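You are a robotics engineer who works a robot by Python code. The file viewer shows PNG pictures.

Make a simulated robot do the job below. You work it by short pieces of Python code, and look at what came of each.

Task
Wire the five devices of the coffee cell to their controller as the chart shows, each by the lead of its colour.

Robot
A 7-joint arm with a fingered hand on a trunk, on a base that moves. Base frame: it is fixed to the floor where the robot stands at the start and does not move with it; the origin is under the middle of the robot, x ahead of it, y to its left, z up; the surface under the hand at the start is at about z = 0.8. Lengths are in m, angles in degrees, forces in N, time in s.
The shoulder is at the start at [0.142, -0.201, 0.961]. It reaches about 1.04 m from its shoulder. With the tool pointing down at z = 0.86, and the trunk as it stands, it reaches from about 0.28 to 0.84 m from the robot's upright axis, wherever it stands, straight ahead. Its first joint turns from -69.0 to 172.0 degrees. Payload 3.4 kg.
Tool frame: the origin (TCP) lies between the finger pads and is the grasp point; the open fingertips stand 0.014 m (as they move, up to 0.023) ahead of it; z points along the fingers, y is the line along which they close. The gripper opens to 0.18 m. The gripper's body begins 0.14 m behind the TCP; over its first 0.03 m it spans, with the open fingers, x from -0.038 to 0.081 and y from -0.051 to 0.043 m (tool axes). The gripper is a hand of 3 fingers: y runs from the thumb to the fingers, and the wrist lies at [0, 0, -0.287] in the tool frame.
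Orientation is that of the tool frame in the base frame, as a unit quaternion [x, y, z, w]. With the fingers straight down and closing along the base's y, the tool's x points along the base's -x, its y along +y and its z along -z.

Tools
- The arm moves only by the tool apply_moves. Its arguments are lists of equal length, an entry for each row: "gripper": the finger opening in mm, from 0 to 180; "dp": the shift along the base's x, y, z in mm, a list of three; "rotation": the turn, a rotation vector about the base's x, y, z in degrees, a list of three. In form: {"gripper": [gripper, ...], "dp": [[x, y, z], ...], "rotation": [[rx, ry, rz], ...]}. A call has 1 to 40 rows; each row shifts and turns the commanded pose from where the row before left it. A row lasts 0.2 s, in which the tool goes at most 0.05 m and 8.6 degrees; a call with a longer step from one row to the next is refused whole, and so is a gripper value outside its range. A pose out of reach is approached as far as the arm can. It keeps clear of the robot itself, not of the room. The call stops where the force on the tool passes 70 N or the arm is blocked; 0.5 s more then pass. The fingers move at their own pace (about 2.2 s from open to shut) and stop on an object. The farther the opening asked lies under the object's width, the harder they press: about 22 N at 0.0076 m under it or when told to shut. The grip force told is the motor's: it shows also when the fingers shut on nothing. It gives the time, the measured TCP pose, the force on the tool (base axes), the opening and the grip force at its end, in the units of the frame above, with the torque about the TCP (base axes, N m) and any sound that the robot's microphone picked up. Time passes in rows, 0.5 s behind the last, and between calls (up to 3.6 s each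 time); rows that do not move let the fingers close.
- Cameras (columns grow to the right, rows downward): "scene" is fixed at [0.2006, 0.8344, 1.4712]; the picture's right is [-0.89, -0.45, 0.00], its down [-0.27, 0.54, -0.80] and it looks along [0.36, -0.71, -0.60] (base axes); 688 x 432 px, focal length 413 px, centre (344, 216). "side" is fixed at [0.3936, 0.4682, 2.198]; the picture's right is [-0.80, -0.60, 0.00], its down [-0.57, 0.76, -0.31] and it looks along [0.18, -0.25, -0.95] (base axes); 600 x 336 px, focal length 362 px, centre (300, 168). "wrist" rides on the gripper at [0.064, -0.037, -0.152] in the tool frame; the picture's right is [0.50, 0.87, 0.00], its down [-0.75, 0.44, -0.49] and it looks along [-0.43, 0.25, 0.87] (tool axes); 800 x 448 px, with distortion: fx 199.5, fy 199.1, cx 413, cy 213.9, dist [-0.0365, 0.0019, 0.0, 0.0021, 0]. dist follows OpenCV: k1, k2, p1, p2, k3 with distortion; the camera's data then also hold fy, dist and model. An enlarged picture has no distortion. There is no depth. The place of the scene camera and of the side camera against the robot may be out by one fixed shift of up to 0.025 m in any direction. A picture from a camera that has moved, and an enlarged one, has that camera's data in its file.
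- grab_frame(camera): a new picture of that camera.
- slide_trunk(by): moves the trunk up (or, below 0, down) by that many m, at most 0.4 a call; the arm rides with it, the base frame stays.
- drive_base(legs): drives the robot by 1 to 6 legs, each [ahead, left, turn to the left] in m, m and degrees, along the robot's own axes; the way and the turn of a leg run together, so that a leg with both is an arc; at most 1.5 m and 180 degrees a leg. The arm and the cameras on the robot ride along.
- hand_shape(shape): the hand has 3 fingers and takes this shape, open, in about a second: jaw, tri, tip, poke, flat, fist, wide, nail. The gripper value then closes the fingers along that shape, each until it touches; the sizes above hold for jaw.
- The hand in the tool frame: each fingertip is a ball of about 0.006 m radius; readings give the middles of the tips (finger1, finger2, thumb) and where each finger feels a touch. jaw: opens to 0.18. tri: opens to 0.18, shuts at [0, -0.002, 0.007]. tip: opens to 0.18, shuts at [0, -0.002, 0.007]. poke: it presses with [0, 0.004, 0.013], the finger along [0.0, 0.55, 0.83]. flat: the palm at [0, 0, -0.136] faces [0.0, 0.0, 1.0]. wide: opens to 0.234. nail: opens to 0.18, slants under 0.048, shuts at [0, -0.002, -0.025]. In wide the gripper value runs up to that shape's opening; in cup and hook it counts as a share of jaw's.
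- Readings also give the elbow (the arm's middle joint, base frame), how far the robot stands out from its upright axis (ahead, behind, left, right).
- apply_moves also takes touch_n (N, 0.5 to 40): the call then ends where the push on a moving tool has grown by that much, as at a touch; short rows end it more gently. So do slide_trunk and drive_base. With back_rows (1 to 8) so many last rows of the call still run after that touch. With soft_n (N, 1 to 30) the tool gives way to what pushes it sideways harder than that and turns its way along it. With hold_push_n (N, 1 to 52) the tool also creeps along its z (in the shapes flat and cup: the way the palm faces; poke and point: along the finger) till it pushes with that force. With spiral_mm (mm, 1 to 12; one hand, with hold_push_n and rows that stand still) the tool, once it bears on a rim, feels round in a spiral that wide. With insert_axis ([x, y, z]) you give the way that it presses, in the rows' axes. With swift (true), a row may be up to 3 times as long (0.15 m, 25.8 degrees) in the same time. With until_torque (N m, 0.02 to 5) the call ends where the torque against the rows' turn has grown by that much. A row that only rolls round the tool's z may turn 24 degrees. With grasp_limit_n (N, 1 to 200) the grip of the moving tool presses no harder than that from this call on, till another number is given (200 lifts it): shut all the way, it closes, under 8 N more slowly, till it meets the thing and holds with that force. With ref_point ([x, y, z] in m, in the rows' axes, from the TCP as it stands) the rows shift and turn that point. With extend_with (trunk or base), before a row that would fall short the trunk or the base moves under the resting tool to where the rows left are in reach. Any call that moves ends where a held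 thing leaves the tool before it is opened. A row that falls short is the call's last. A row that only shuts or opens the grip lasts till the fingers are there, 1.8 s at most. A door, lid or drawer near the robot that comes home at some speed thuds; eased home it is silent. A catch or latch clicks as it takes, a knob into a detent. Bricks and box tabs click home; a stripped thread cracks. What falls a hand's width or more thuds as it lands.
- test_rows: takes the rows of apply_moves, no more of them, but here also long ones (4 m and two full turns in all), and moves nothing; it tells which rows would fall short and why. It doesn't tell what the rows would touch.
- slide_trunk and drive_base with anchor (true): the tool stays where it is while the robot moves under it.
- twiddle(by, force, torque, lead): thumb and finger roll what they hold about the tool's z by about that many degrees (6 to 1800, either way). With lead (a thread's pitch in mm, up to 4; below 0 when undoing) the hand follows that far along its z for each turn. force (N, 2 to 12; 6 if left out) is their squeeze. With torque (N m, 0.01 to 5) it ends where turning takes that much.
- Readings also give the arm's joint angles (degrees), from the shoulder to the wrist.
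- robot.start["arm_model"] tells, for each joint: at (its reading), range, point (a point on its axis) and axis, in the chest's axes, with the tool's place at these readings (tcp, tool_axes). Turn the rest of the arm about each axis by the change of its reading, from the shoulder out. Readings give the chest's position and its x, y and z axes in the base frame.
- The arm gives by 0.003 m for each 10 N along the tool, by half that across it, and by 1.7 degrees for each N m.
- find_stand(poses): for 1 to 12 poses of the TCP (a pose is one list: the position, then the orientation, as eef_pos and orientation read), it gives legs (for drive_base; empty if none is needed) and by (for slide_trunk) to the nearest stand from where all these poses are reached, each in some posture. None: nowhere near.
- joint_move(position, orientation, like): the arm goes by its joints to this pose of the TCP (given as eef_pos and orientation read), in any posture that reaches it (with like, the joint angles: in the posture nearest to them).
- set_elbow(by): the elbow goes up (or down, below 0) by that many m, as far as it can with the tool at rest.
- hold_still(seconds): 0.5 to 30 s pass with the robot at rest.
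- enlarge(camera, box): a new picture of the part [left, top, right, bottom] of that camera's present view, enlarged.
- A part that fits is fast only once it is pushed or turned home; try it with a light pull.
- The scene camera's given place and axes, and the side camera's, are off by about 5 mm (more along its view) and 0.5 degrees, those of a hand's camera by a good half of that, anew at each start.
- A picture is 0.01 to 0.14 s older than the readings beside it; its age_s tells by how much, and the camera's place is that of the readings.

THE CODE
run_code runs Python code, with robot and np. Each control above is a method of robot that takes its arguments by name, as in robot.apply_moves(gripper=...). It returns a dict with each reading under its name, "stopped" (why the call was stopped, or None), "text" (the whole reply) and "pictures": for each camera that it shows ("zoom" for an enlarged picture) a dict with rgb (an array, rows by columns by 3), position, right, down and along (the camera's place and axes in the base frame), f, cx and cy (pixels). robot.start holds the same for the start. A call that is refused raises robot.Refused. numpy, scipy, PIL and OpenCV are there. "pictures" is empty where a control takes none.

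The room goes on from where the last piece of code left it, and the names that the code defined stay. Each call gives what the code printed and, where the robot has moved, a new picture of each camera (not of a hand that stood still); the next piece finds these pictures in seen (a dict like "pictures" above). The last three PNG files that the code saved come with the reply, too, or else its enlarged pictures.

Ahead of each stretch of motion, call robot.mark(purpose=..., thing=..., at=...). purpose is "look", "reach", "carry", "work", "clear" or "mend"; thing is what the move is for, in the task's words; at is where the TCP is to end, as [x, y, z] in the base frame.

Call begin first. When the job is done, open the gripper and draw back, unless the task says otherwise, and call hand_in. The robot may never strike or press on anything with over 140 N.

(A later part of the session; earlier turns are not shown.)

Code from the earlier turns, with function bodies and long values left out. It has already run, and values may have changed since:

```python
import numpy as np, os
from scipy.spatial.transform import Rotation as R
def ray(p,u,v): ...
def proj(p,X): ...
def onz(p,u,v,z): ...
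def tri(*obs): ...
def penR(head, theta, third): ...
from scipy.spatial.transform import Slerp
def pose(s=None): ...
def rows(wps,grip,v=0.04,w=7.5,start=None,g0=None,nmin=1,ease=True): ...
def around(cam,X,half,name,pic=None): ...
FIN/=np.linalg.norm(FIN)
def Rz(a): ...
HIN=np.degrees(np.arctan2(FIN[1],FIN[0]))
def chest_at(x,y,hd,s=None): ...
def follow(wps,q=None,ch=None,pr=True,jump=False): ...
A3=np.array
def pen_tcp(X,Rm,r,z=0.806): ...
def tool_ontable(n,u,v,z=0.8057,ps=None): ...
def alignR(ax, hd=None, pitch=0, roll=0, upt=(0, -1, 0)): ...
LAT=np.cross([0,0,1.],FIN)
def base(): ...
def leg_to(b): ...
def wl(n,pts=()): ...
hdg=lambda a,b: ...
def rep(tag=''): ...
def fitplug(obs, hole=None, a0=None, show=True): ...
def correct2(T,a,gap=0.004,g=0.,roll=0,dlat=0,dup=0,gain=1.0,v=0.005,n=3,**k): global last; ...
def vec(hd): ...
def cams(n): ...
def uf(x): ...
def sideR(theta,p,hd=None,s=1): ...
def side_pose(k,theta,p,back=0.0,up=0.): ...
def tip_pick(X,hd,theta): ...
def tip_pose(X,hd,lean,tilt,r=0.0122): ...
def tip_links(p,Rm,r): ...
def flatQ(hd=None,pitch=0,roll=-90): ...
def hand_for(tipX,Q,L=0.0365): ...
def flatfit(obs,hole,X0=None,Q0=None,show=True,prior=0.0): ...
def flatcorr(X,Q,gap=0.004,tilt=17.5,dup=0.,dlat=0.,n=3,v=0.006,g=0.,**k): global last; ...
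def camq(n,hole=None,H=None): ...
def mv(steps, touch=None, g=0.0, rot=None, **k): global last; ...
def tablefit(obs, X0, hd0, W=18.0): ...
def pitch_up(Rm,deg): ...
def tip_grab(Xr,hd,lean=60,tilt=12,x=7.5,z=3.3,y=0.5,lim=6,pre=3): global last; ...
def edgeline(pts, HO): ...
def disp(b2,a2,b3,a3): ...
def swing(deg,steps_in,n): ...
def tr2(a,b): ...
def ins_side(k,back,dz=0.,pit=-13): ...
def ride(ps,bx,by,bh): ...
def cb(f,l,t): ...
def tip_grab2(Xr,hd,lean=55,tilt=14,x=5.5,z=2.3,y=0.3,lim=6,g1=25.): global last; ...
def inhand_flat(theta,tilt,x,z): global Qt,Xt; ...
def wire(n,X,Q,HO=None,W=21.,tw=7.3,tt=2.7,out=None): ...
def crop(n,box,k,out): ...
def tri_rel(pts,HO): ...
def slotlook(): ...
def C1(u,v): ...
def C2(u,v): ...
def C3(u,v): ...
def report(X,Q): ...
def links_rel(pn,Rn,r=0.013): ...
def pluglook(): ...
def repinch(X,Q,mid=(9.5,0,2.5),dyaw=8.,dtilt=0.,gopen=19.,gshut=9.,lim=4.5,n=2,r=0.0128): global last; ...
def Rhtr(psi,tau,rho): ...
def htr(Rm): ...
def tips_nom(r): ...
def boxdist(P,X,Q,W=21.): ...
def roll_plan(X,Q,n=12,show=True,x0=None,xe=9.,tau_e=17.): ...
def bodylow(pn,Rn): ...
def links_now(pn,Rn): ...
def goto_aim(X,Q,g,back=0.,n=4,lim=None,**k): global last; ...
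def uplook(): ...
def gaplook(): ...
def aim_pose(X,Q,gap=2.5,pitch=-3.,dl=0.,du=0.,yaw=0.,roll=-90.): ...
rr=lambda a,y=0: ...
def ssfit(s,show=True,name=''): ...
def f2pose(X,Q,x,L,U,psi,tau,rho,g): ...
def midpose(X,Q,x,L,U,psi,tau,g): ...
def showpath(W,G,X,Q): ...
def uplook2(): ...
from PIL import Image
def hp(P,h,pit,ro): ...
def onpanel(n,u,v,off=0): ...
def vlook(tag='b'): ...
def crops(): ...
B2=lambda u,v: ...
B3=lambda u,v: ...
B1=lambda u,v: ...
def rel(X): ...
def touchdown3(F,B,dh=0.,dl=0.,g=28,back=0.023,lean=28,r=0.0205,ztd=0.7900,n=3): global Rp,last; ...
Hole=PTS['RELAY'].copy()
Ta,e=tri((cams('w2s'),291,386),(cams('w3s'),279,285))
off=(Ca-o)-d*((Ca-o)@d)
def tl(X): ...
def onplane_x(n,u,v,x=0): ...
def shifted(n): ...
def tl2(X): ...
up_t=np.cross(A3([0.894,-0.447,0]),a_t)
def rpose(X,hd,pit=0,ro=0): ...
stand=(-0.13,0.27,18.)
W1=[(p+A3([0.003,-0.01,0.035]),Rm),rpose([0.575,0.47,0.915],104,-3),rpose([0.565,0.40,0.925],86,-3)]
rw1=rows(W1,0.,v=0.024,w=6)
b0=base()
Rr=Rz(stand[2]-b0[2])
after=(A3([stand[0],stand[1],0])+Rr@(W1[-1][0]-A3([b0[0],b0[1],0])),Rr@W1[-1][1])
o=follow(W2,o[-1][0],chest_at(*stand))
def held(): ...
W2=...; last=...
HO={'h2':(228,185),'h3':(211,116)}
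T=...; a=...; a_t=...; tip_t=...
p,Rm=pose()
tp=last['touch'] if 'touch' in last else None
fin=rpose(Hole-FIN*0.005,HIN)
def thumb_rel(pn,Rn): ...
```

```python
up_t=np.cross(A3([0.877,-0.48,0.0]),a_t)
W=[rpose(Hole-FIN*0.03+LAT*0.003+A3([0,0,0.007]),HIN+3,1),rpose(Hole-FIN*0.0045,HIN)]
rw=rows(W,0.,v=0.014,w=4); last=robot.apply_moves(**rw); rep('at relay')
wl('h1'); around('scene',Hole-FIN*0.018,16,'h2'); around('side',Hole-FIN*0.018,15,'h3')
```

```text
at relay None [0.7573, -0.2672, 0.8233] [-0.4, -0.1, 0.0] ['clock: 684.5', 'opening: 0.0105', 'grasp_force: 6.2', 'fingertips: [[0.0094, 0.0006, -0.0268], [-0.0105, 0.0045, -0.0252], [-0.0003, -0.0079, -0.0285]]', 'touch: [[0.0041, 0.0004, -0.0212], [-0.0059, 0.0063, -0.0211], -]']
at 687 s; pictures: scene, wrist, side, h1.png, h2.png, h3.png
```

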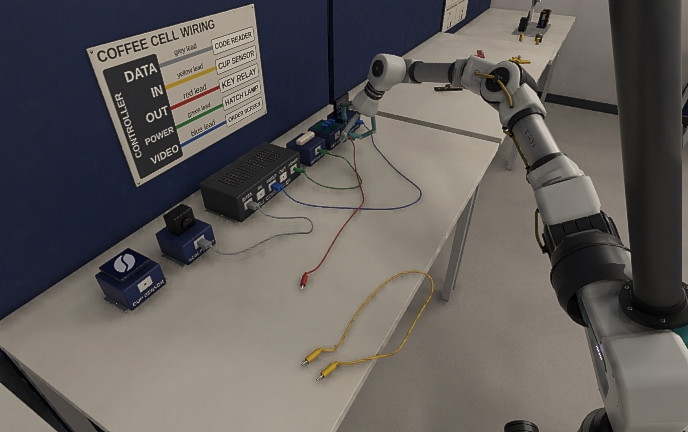

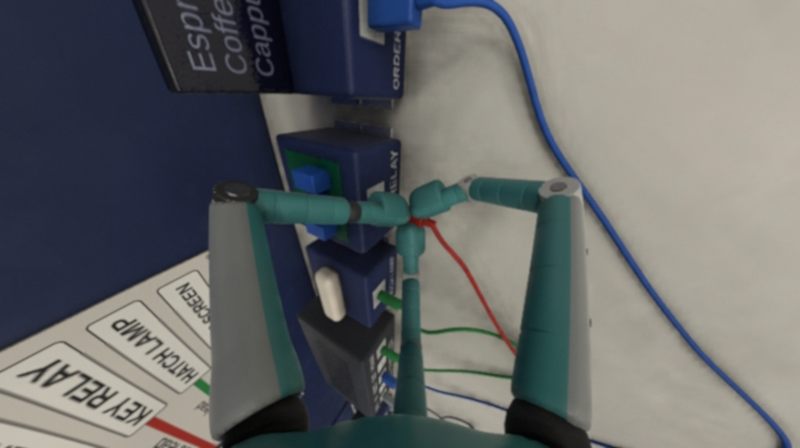

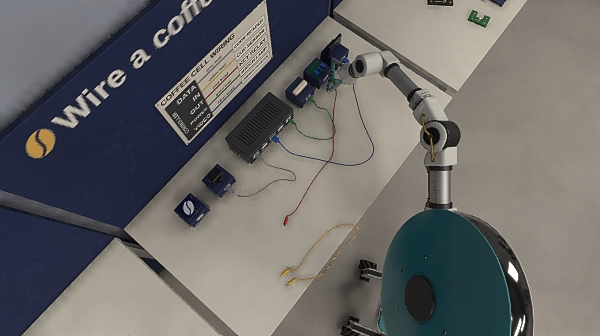

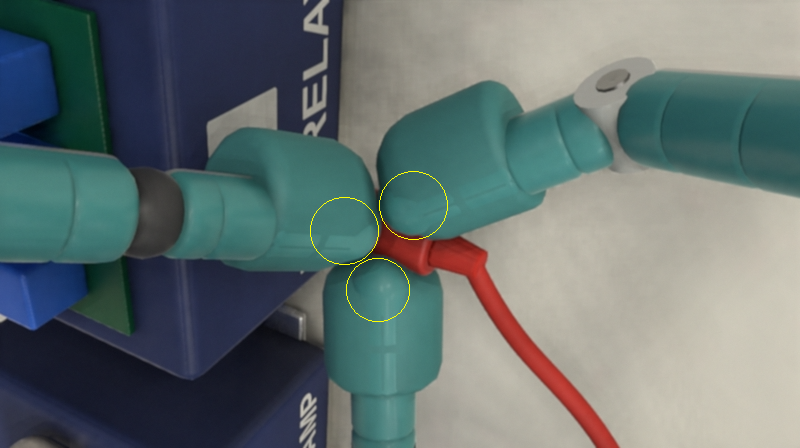

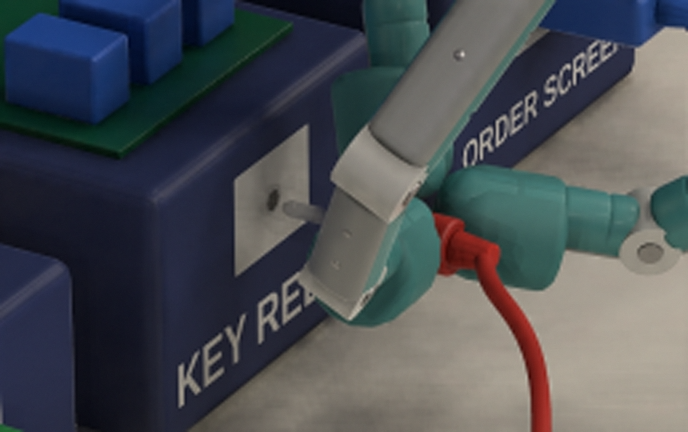

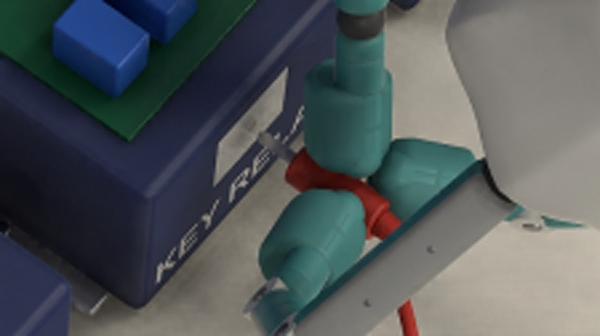

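```python
crop('h2',(220,120,360,280),5,'c2'); crop('h3',(205,60,345,210),5,'c3')
```

```text
at 687 s; pictures: c2.png, c3.png
```

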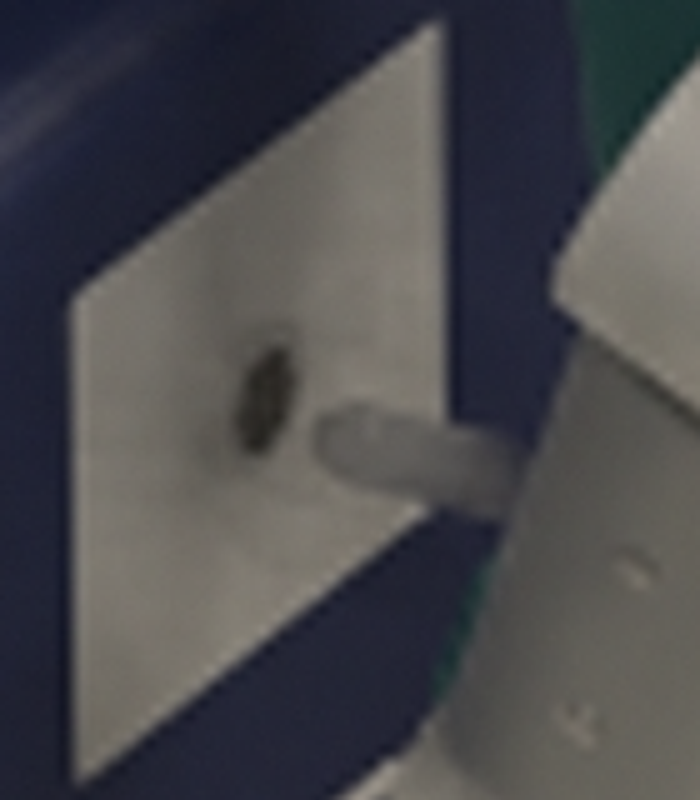

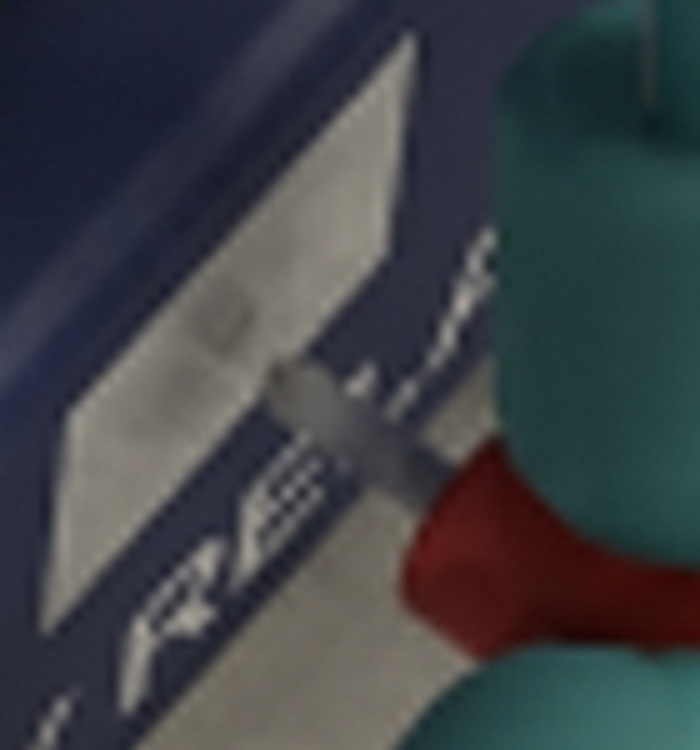

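```python
HO={'h2':(273.2,200),'h3':(251.2,125.6)}
T,a,tt_,at_=fitplug([('h2',283.2,207.2,0),('h2',322,217,None),('h2',491,255,50.5),('h2',447,243,41),('h3',258.6,133.6,0),('h3',295,164,14),('h3',378,220,41)],HO,a0=FIN)
```

```text
tool tip [-13.6 -25.9  -1.9] axis [-0.324 -0.792  0.517] theta 31.1 rms 0.31
in,left,up [-2.9  0.9 -0.5] yaw -2.2 pitch -3.2
at 687 s; pictures: none, as the robot has not moved
```

```python
robot.mark(purpose="work",thing="press the red plug into KEY RELAY",at=[float(x) for x in pose()[0]+FIN*0.017])
rv=np.cross(a,FIN); p,Rm=pose(); dR=R.from_rotvec(rv).as_matrix(); pn=(Hole-FIN*0.0018)+dR@(p-T); d=(pn-p)*1000; print(d.round(1),np.degrees(rv).round(1))
last=robot.apply_moves(gripper=[0.]*9,dp=[list(d/2)]*2+[list(FIN*0.5)]+[list(FIN*1.2)]*6,rotation=[list(np.degrees(rv)/2)]*2+[[0,0,0]]*7,touch_n=2.5); rep('in')
dd=(pose()[0]-pn)*1000; print(dd@FIN)
wl('h1'); around('scene',Hole-FIN*0.018,16,'h2'); around('side',Hole-FIN*0.018,15,'h3'); crop('h2',(220,120,360,280),5,'c2'); crop('h3',(205,60,345,210),5,'c3')
```

```text
[ 1.9 -1.9 -0.9] [-0.1 -3.2  2.2]
in stopped in row 8: the force on the tool changed by as much as was asked; the commanded pose now lies on the row's line, as far along as the tool got [0.7625, -0.2698, 0.8235] [-0.3, -0.5, -0.6] ['clock: 689.1', 'opening: 0.0062', 'grasp_force: 6.2', 'fingertips: [[0.0061, 0.0018, -0.0273], [-0.0055, 0.0028, -0.0277], [-0.0007, -0.0074, -0.0284]]']
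3.275555138016977
at 689 s; pictures: scene, wrist, side, h3.png, c2.png, c3.png
```

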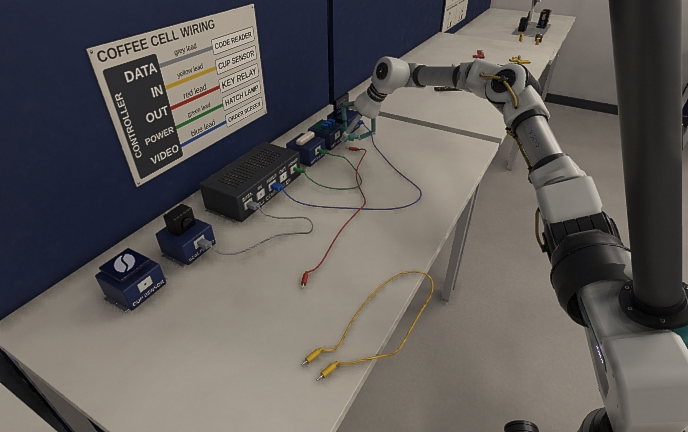

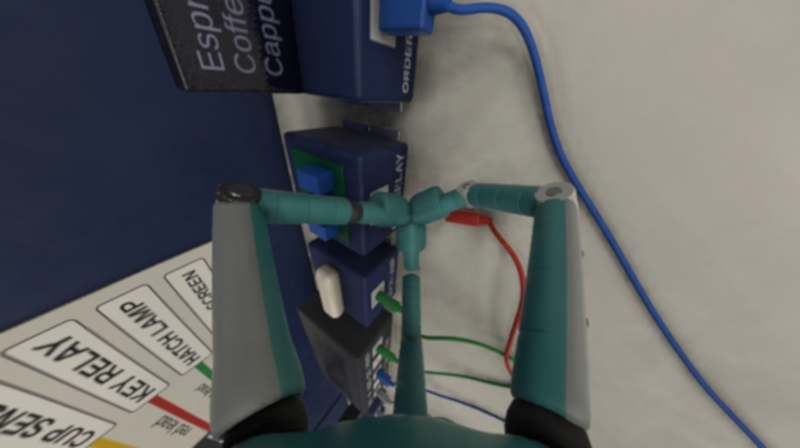

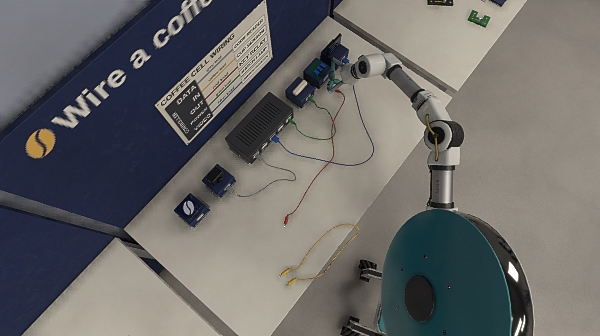

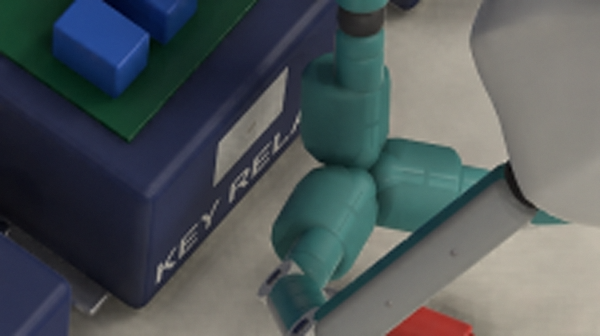

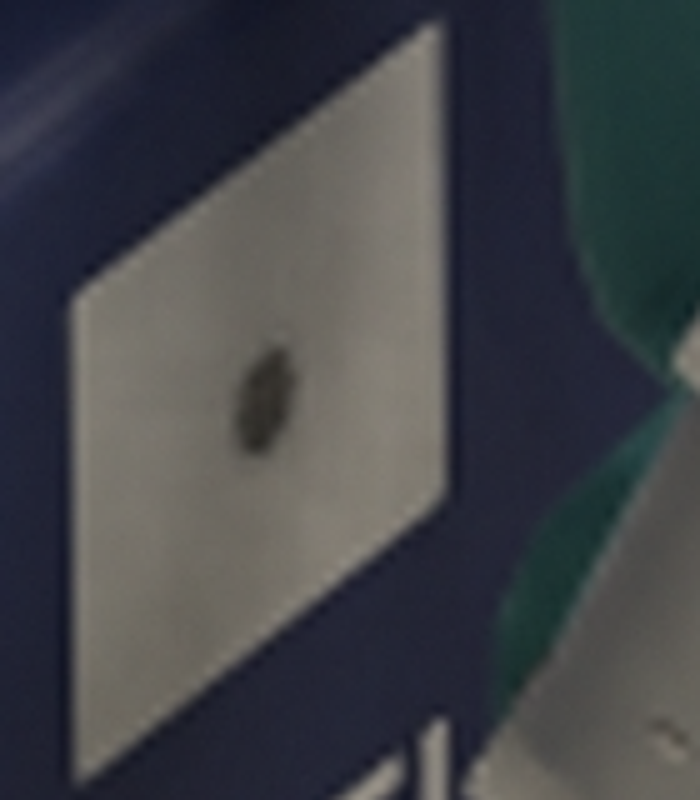

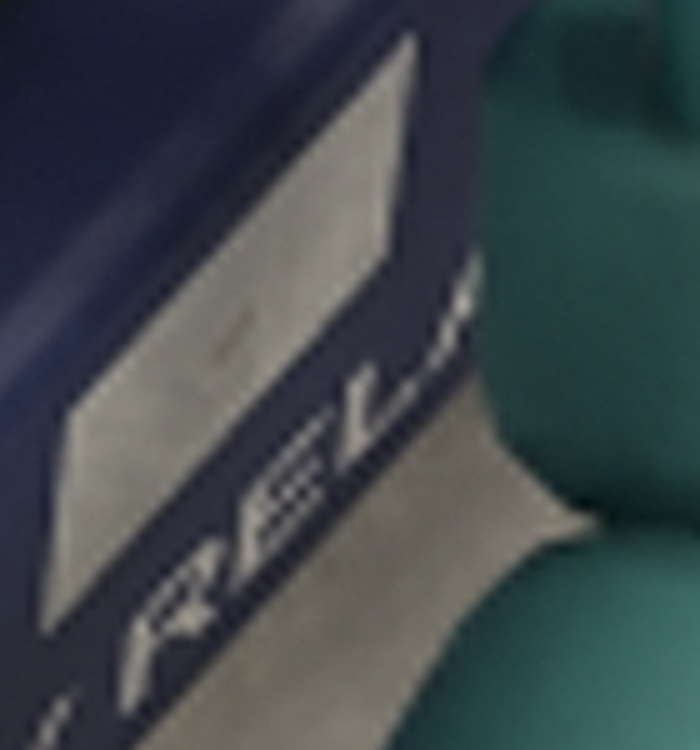

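```python
Xl=A3([0.705,-0.235,0.806]); around('wrist',Xl,60,'m1'); around('scene',Xl,22,'m2'); around('side',Xl,22,'m3')
```

```text
at 689 s; pictures: m1.png, m2.png, m3.png
```

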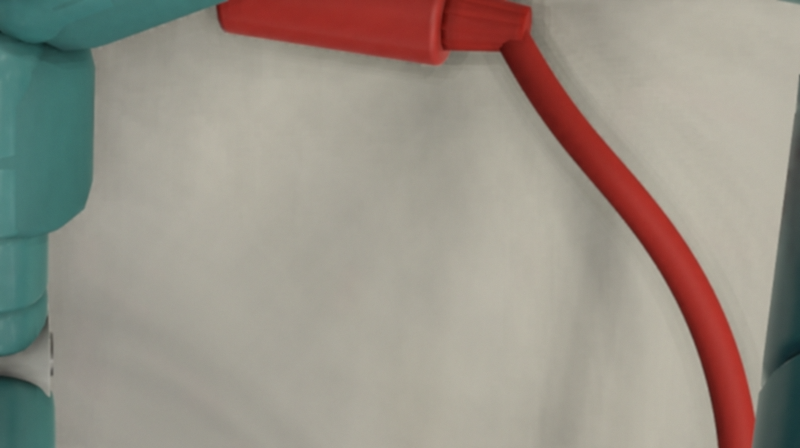

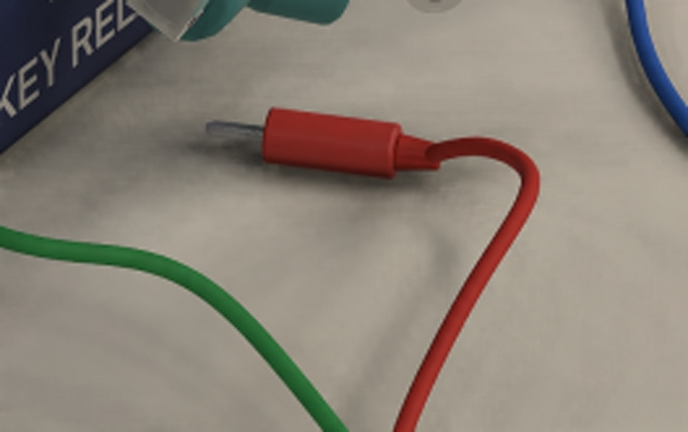

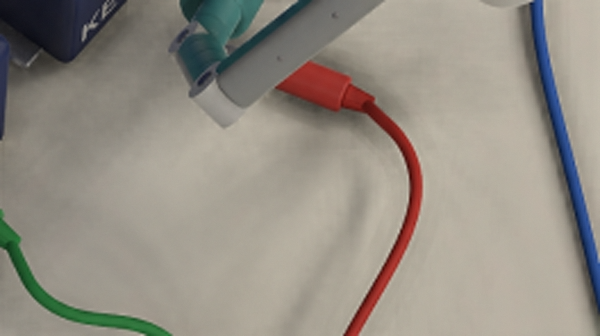

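```python
c2_,c3_=cams('m2'),cams('m3')
Bc,e=tri((c2_,437,155),(c3_,371,102)); print('cone',Bc.round(4),e)
Br,e=tri((c2_,396,150),(c3_,344,92)); print('rear',Br.round(4),e)
Tt=onz(c2_,207,128,Br[2]-0.0005); Fr=onz(c2_,267,134,Br[2]-0.0003); print(Tt.round(4),Fr.round(4),hdg(Tt,Bc),np.linalg.norm(Tt-Bc))
hR=hdg(Tt,Bc); fv,lv=vec(hR)
def rel(X): d=X-Tt; return (A3([-d@fv,d@lv,X[2]-0.8])*1000).round(1)
def curve3(ca,pa,cb_,pb,n=40):
    from scipy.interpolate import PchipInterpolator as PI
    def dens(pp,n): pp=A3(pp,float); t=np.r_[0,np.cumsum(np.linalg.norm(np.diff(pp,axis=0),axis=1))]; return PI(t,pp)(np.linspace(0,t[-1],n))
    out=[]; pb=dens(pb,300); rb=[ray(cb_,*q) for q in pb]; j0=0
    for q in dens(pa,n):
        o,d=ray(ca,*q); ds=[abs((o2-o)@np.cross(d,d2))/np.linalg.norm(np.cross(d,d2)) for o2,d2 in rb[j0:j0+70]]
        if not ds: break
        j=int(np.argmin(ds))+j0; j0=j; out.append((tri((ca,*q),(cb_,*pb[j]))[0],min(ds)))
    return out
wp=[(515,40),(560,115),(640,200),(700,300),(735,440)]; sp=[(371,104),(400,135),(416,180),(402,245),(372,305),(352,336)]
for X_,e in curve3(c3_,sp,c2_,[(435,152),(470,147),(510,153),(531,180),(515,225),(470,295),(430,365),(403,430)],12): print(rel(X_),round(e*1000,1))
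print('panel gap of the tip',((Hole-Tt)@FIN*1000).round(1))
Fw=tool_ontable('m1',222,8,0.806); Bw=tool_ontable('m1',527,28,0.806); print(rel(Fw),rel(Bw))
```

```text
cone [ 0.701  -0.2687  0.8049] [0.3, 0.3]
rear [ 0.7098 -0.2666  0.8049] [0.4, 0.4]
[ 0.75   -0.2576  0.8044] [ 0.7373 -0.2608  0.8046] 12.780734699697621 0.05022091116399449
[50.4  1.6  6.5] 0.0
[58.5  7.8 12. ] 0.1
[65.1 14.7 16.1] 0.1
[71.4 22.8 20. ] 0.1
[74.4 23.6  8.7] 0.0
[76.9 35.4 15.3] 0.4
[78.9 47.1 21.5] 0.0
[80.1 57.1 25. ] 0.0
[80.  65.3 25. ] 0.0
[79.4 73.5 25.1] 0.0
[78.7 81.7 25.5] 0.0
[77.4 89.  24.4] 0.0
panel gap of the tip 35.4
[13.4  4.3  6. ] [52.7  1.1  6. ]
at 689 s; pictures: none, as the robot has not moved
```

```python
Rp=penR(hR,28,'thumb'); hovR=(pen_tcp(Fr-fv*0.027+lv*0.001,Rp,0.0205,0.808)+A3([0,0,0.022]),Rp)
robot.mark(purpose="mend",thing="dropped red plug: pick it up again",at=[float(x) for x in hovR[0]-A3([0,0,0.022])])
p,Rm=pose(); print(p,hovR[0])
rw=rows([(p-FIN*0.018+A3([0,0,0.006]),Slerp([0,1],R.from_matrix([Rm,Rp]))(0.35).as_matrix()),hovR],28,v=0.012,w=6,g0=10)
last=robot.apply_moves(**rw,grasp_limit_n=8); rep('hover'); wl('w1',[Fr,Bc]); around('scene',Bc+fv*0.01,24,'m2')
```

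```text
[ 0.7625 -0.2698  0.8235] [ 0.7309 -0.2613  0.8129]
hover None [0.7309, -0.2609, 0.813] [0.0, -0.3, 0.0] ['clock: 691.5', 'opening: 0.0277', 'grasp_force: 0.1', 'fingertips: [[0.0181, 0.01, -0.0242], [-0.018, 0.0108, -0.0242], [-0.0003, -0.0209, -0.0251]]']
at 692 s; pictures: scene, wrist, side, w1.png, m2.png
```

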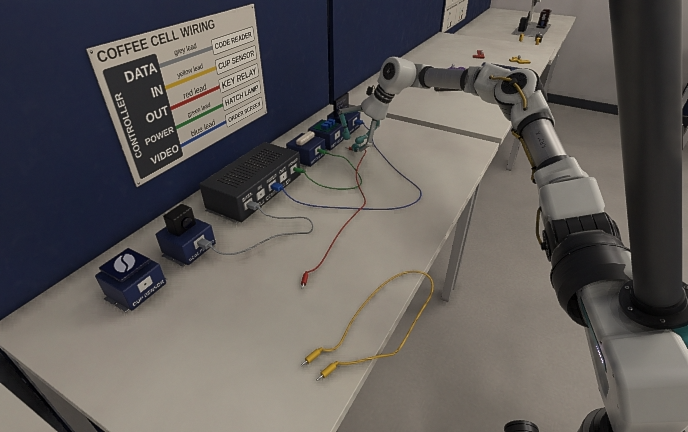

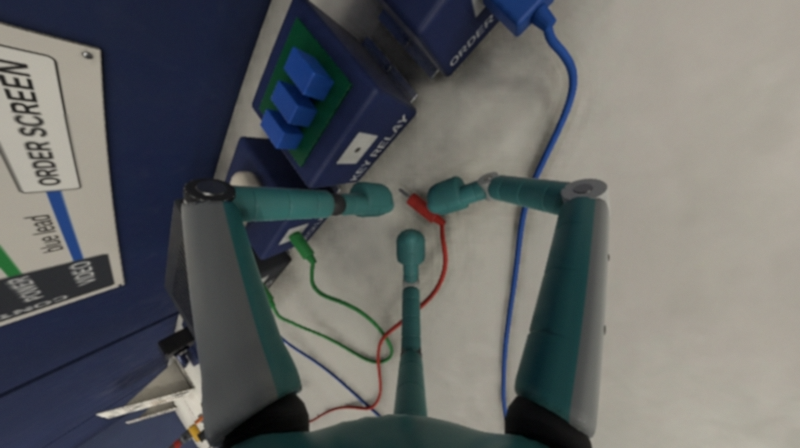

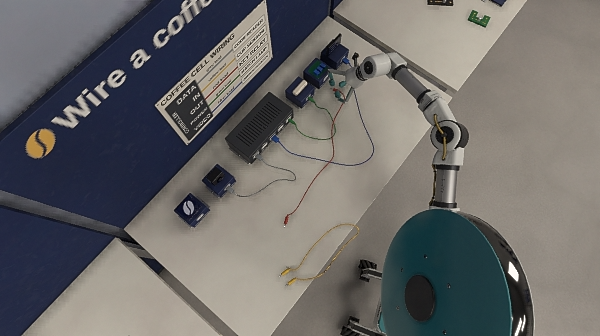

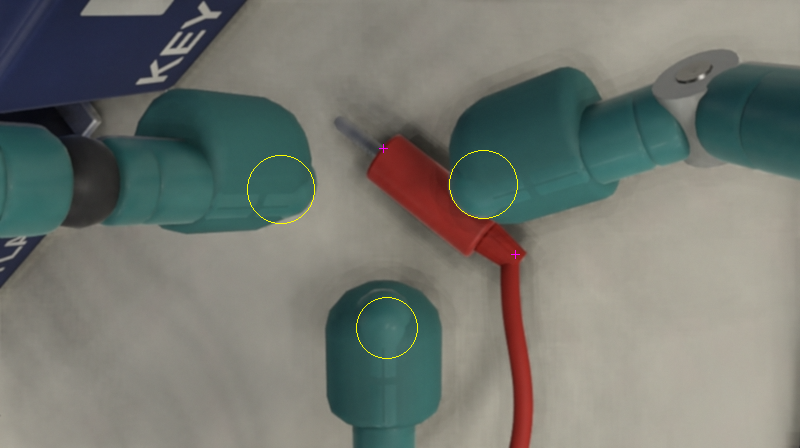

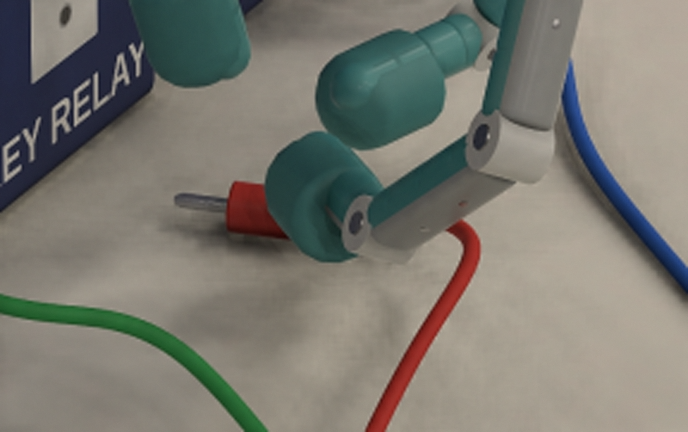

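```python
F=tool_ontable('w1',383,155,0.8050); B=tool_ontable('w1',519,262,0.8053); Tw=tool_ontable('w1',337,120,0.8047); print(rel(F),rel(B),rel(Tw),hdg(Tw,B))
touchdown3(F,B,dh=0,dl=0.0005)
wl('w1'); around('scene',Bc+fv*0.01,24,'m2')
```

```text
[14.   0.7  5. ] [51.8  0.6  5.3] [0.5 1.  4.7] 13.314824173467075
heading 13.0 corr [  0.    0.2 -22.1] [-0.1  0.2  0.2]
down stopped in row 8: the force on the tool changed by as much as was asked; the commanded pose now lies on the row's line, as far along as the tool got [0.7292, -0.2599, 0.7902] [-0.1, 0.1, 1.5] ['clock: 693.7', 'opening: 0.0281', 'grasp_force: 0.0', 'fingertips: [[0.0183, 0.0102, -0.0248], [-0.0188, 0.0102, -0.0255], [-0.0003, -0.0209, -0.0251]]', 'touch: [[0.0234, 0.0182, -0.0194], [-0.0239, 0.018, -0.0203], -]']
at 694 s; pictures: scene, wrist, side, w1.png, m2.png
```

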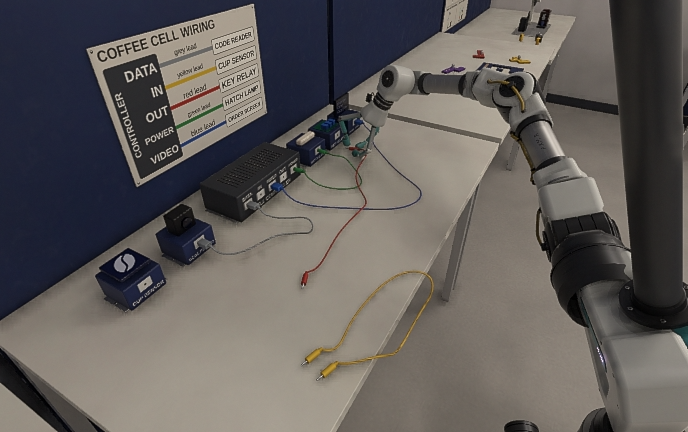

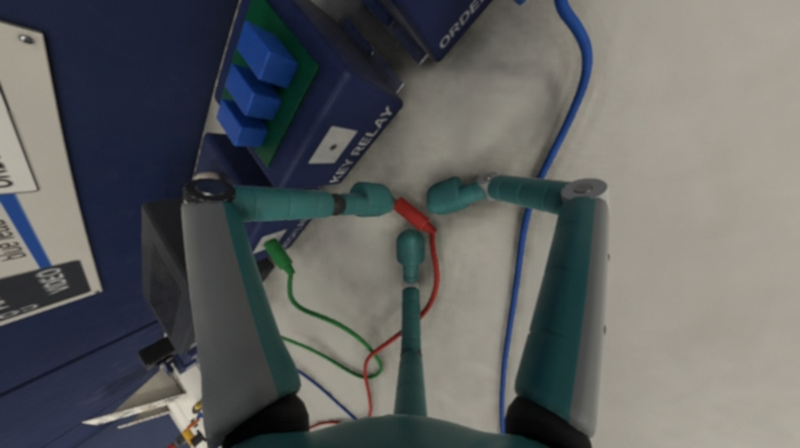

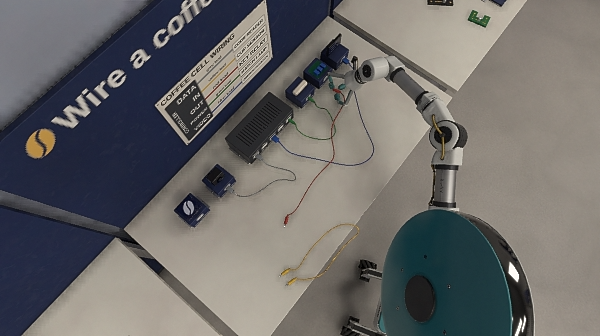

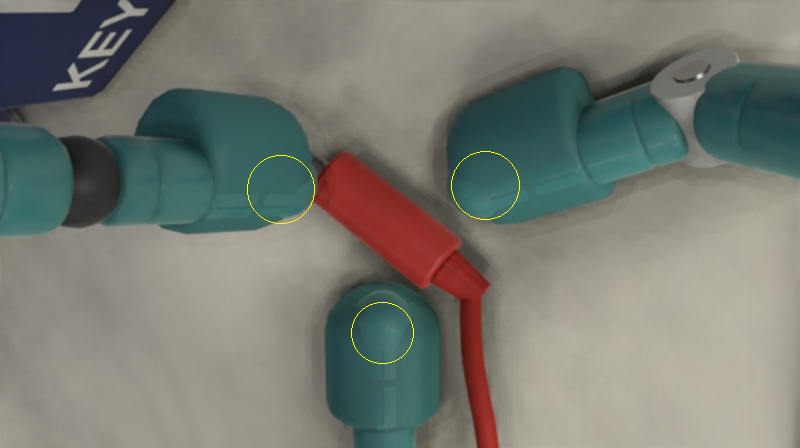

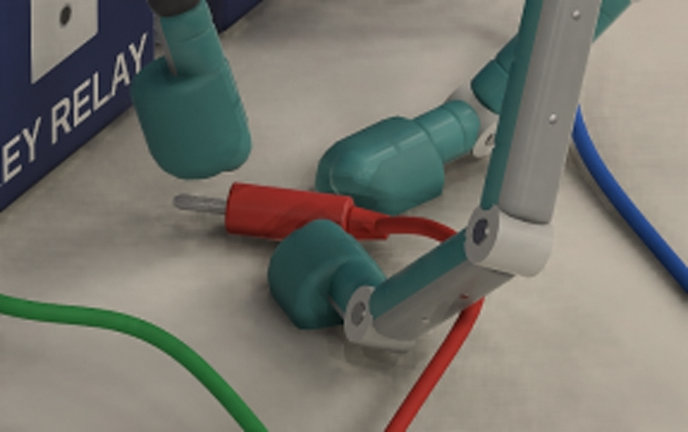

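```python
gs=(23,18,13,0,0,0); dz=[-.9,-.8,-.6,0,0,0]
last=robot.apply_moves(gripper=[float(g) for g in gs],dp=[list(fv*(0.35 if i<2 else 0)+A3([0,0,z])) for i,z in enumerate(dz)],rotation=[[0,0,0]]*6,grasp_limit_n=8); rep('closed')
wl('w0')
p,Rm=pose(); Bw=tool_ontable('w0',472,294,0.8053)
a_t=penR(0,28,'thumb').T@A3([1.,0,0]); up_t=A3([0,-1.,0]); tip_t=A3([0,0.0058,-0.0217])+a_t*0.0365
print(tip_t)
robot.mark(purpose="carry",thing="first plug of the red lead to KEY RELAY",at=[float(x) for x in rpose(Hole,HIN)[0]])
if all(t is not None for t in last['touch']):
    fin=rpose(Hole-FIN*0.007,HIN)
    W=[(p+A3([0,0,0.008]),Rm),rpose(Hole-FIN*0.024+LAT*0.004-A3([0,0,0.006]),HIN+5),fin]
    rw=rows(W,0.,v=0.008,w=4); last=robot.apply_moves(**rw); rep('at relay')
wl('h1'); around('scene',Hole-FIN*0.018,16,'h2'); around('side',Hole-FIN*0.018,15,'h3')
```

```text
closed None [0.7292, -0.2611, 0.7897] [0.6, 0.5, 2.5] ['clock: 695.7', 'opening: 0.0117', 'grasp_force: 7.3', 'fingertips: [[0.0106, 0.0046, -0.025], [-0.01, 0.0039, -0.0251], [0.0002, -0.0085, -0.0276]]', 'touch: [[0.0052, 0.0048, -0.0195], [-0.0055, 0.0053, -0.021], [-0.0003, -0.0084, -0.0209]]']
[ 0.     -0.0264 -0.0046]
at relay None [0.758, -0.267, 0.8222] [0.2, -0.6, -0.3] ['clock: 697.9', 'opening: 0.0068', 'grasp_force: 7.8', 'fingertips: [[0.0106, 0.0027, -0.0252], [-0.01, 0.0039, -0.024], [-0.0003, -0.0063, -0.0276]]', 'touch: [[0.0064, 0.004, -0.0216], [-0.0046, 0.0049, -0.0197], [0.0003, -0.0037, -0.0213]]']
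at 698 s; pictures: scene, wrist, side, h1.png, h2.png, h3.png
```

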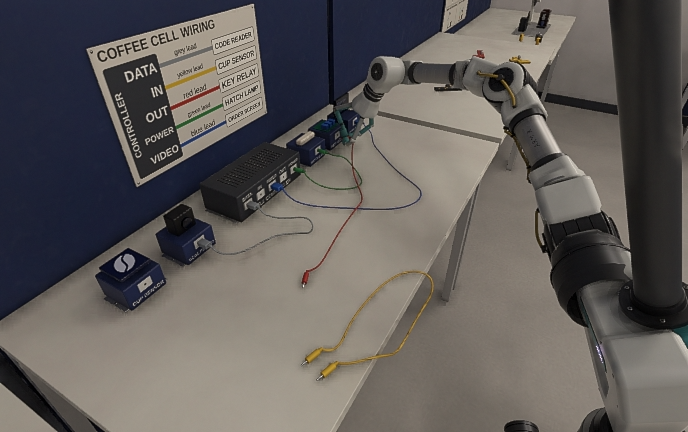

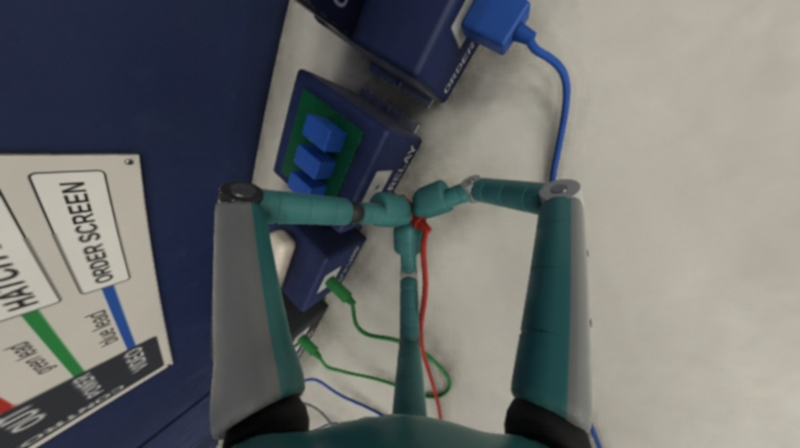

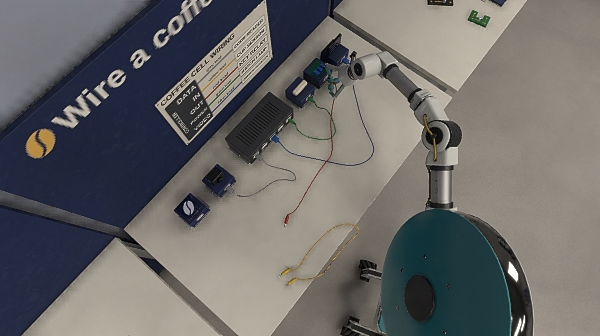

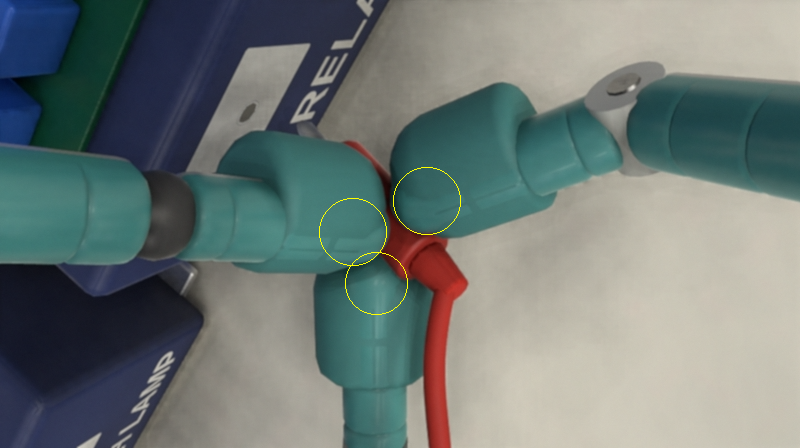

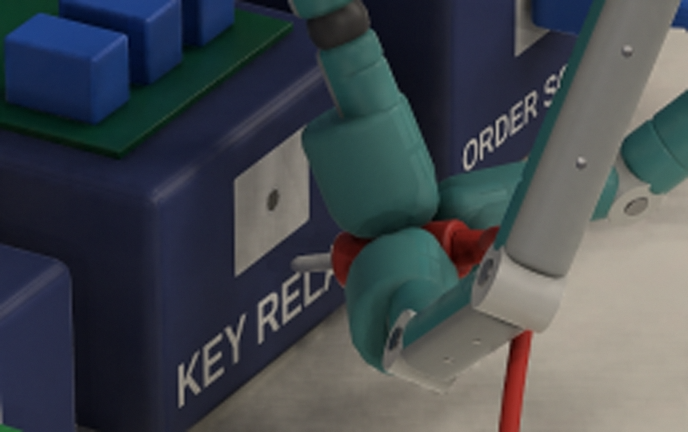

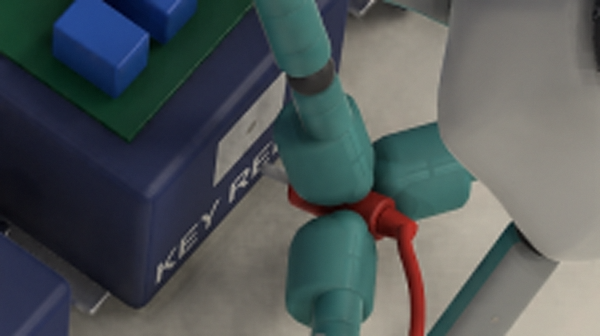

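```python
HO={'h1':(249,112),'h2':(273.2,200),'h3':(251.2,125.6)}
T,a,tip_t,a_t=fitplug([('h1',299,126,0),('h1',457,291,50.5),('h1',421,257,41),('h2',293,263,0),('h2',331,262,None),('h3',262,168,0),('h3',411,231,50.5),('h3',381,219,41)],HO,a0=FIN)
thumb_rel(*rpose(Hole+FIN*0.014,HIN))
```

```text
tool tip [ -1.3 -20.8   6.1] axis [-0.024 -0.69   0.724] theta 46.4 rms 0.23
in,left,up [ -5.9   1.6 -12.5] yaw 1.6 pitch -18.0
  padc [-11.  -0.  56.]
  padrear [-13.   0.  70.]
  joint [-13.   0.  89.]
  knuckle [ -6.   1. 140.]
  f1joint [-46. -42.  35.]
  f2joint [-46.  42.  31.]
at 698 s; pictures: none, as the robot has not moved
```

```python
correct2(T,a,gap=0.0035,v=0.006,n=5,grasp_limit_n=7)
wl('h1'); around('scene',Hole-FIN*0.018,16,'h2'); around('side',Hole-FIN*0.018,15,'h3')
```

```text
shift [ 4.7 -1.3  6.2] rot [ -0.7 -18.   -1.6]
 None [0.7628, -0.2667, 0.8268] [0.3, -0.3, 0.2] ['clock: 700.0', 'opening: 0.006', 'grasp_force: 7.6', 'fingertips: [[0.0103, 0.0029, -0.024], [-0.0092, 0.003, -0.0235], [-0.0003, -0.0063, -0.0276]]', 'touch: [[0.0055, 0.0041, -0.02], [-0.0063, 0.0053, -0.0193], [0.0, -0.0037, -0.021]]']
at 700 s; pictures: scene, wrist, side, h1.png, h2.png, h3.png
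```

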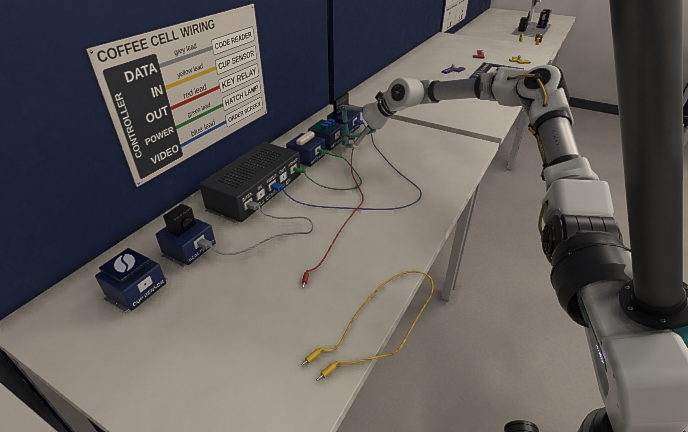

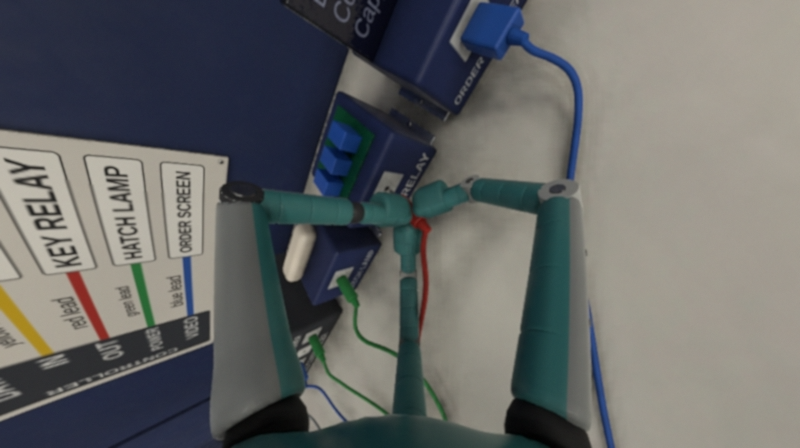

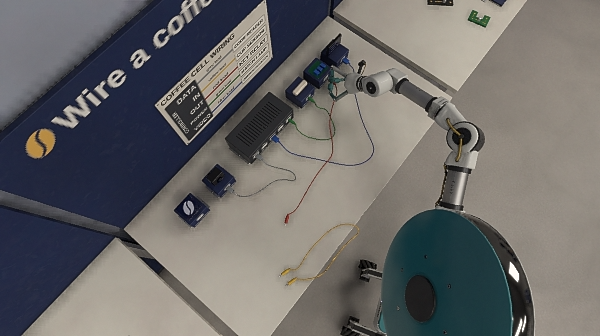

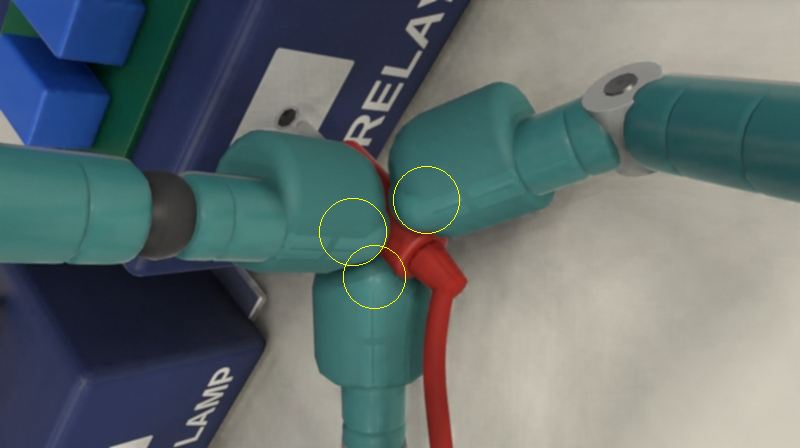

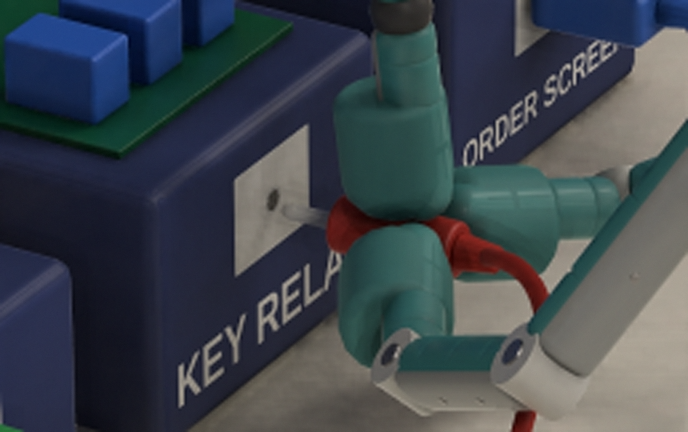

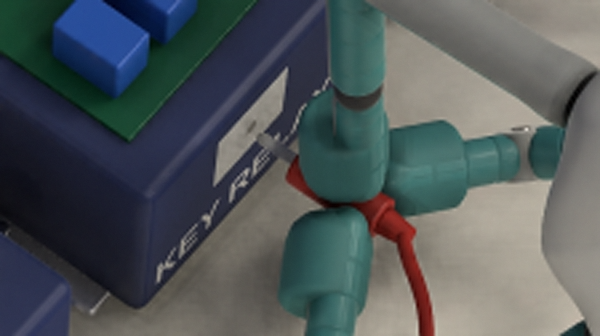

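```python
crop('h1',(240,70,380,170),6,'c1'); crop('h2',(240,160,360,260),7,'c2'); crop('h3',(220,90,330,200),7,'c3')
```

```text
at 700 s; pictures: c1.png, c2.png, c3.png
```

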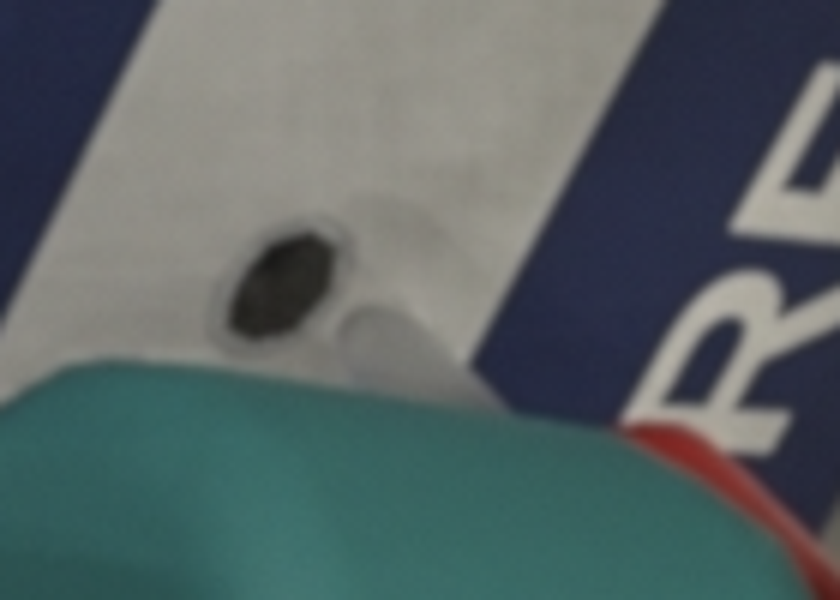

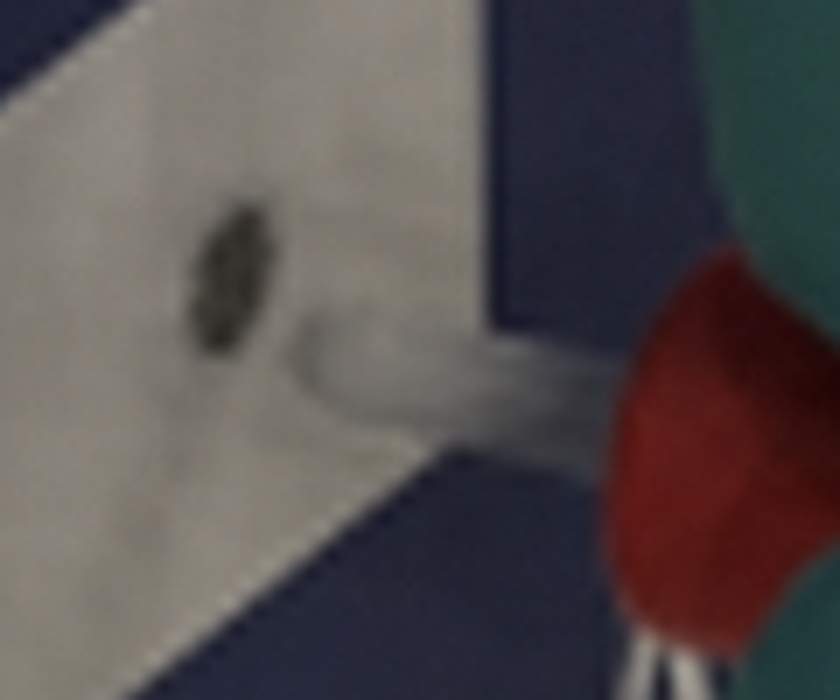

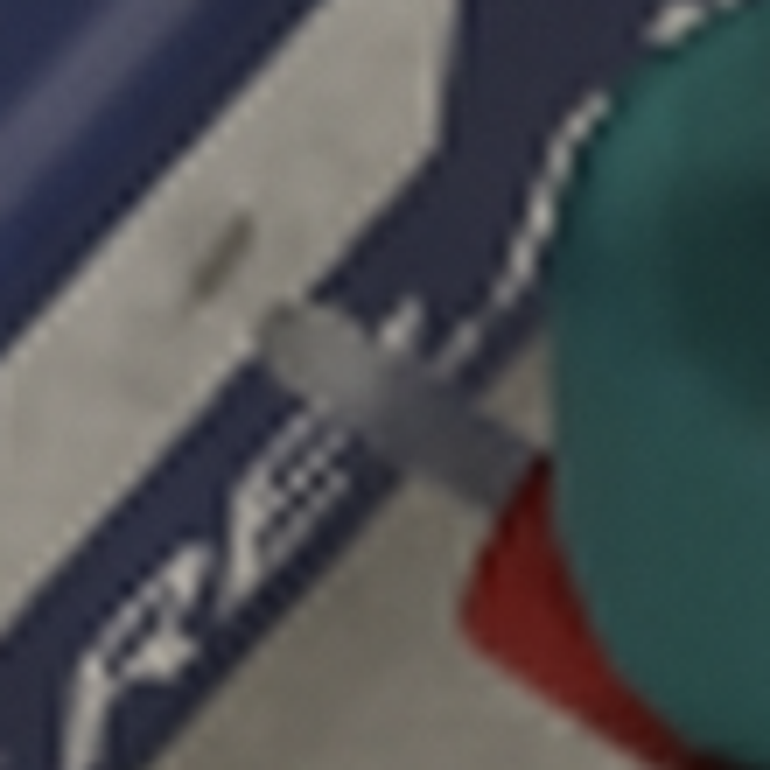

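```python
C1=lambda u,v:(240+u/6,70+v/6); C2=lambda u,v:(240+u/7,160+v/7); C3=lambda u,v:(220+u/7,90+v/7)
HO={'h1':C1(281,286),'h2':C2(230,281),'h3':C3(222,257)}
T,a,tip_t,a_t=fitplug([('h1',*C1(355,322),0.3),('h1',456,289,50.5),('h1',421,256,41),('h2',*C2(295,352),0),('h2',*C2(600,416),None),('h2',489,262,50.5),('h3',*C3(262,314),0),('h3',*C3(515,482),None),('h3',409,234,50.5)],HO,a0=FIN)
```

```text
tool tip [  0.2 -21.7   6.8] axis [-0.025 -0.684  0.729] theta 46.8 rms 0.42
in,left,up [-2.4 -0.  -1.6] yaw 0.0 pitch -0.9
at 700 s; pictures: none, as the robot has not moved
```

```python
robot.mark(purpose="work",thing="press the red plug into KEY RELAY",at=[float(x) for x in pose()[0]+FIN*0.016])
mv([(0.2,-0.2,1.6),(0.4,0,0)]+[(1.0,0,0)]*6,2.2,g=0.)
def hlook():
    wl('h1'); around('scene',Hole-FIN*0.018,16,'h2'); around('side',Hole-FIN*0.018,15,'h3')
hlook(); crop('h1',(240,70,380,170),6,'c1'); crop('h2',(240,160,360,260),7,'c2'); crop('h3',(220,90,330,200),7,'c3')
```

```text
moved in,left,up [ 5.6 -0.6  1.1] F [0.2, 0.8, -0.5] | stopped in row 8: the force on the tool changed by as much as was asked; the commanded pose now lies on the row's line, as far along as the tool got | ['grasp_force: 6.9', 'fingertips: [[0.0103, 0.0029, -0.024], [-0.0092, 0.003, -0.0235], [-0.0003, -0.0063, -0.0276]]', 'touch: [[0.0063, 0.004, -0.0202], [-0.0051, 0.0056, -0.0202], [-0.0002, -0.004, -0.0212]]']
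at 702 s; pictures: scene, wrist, side, c1.png, c2.png, c3.png
```

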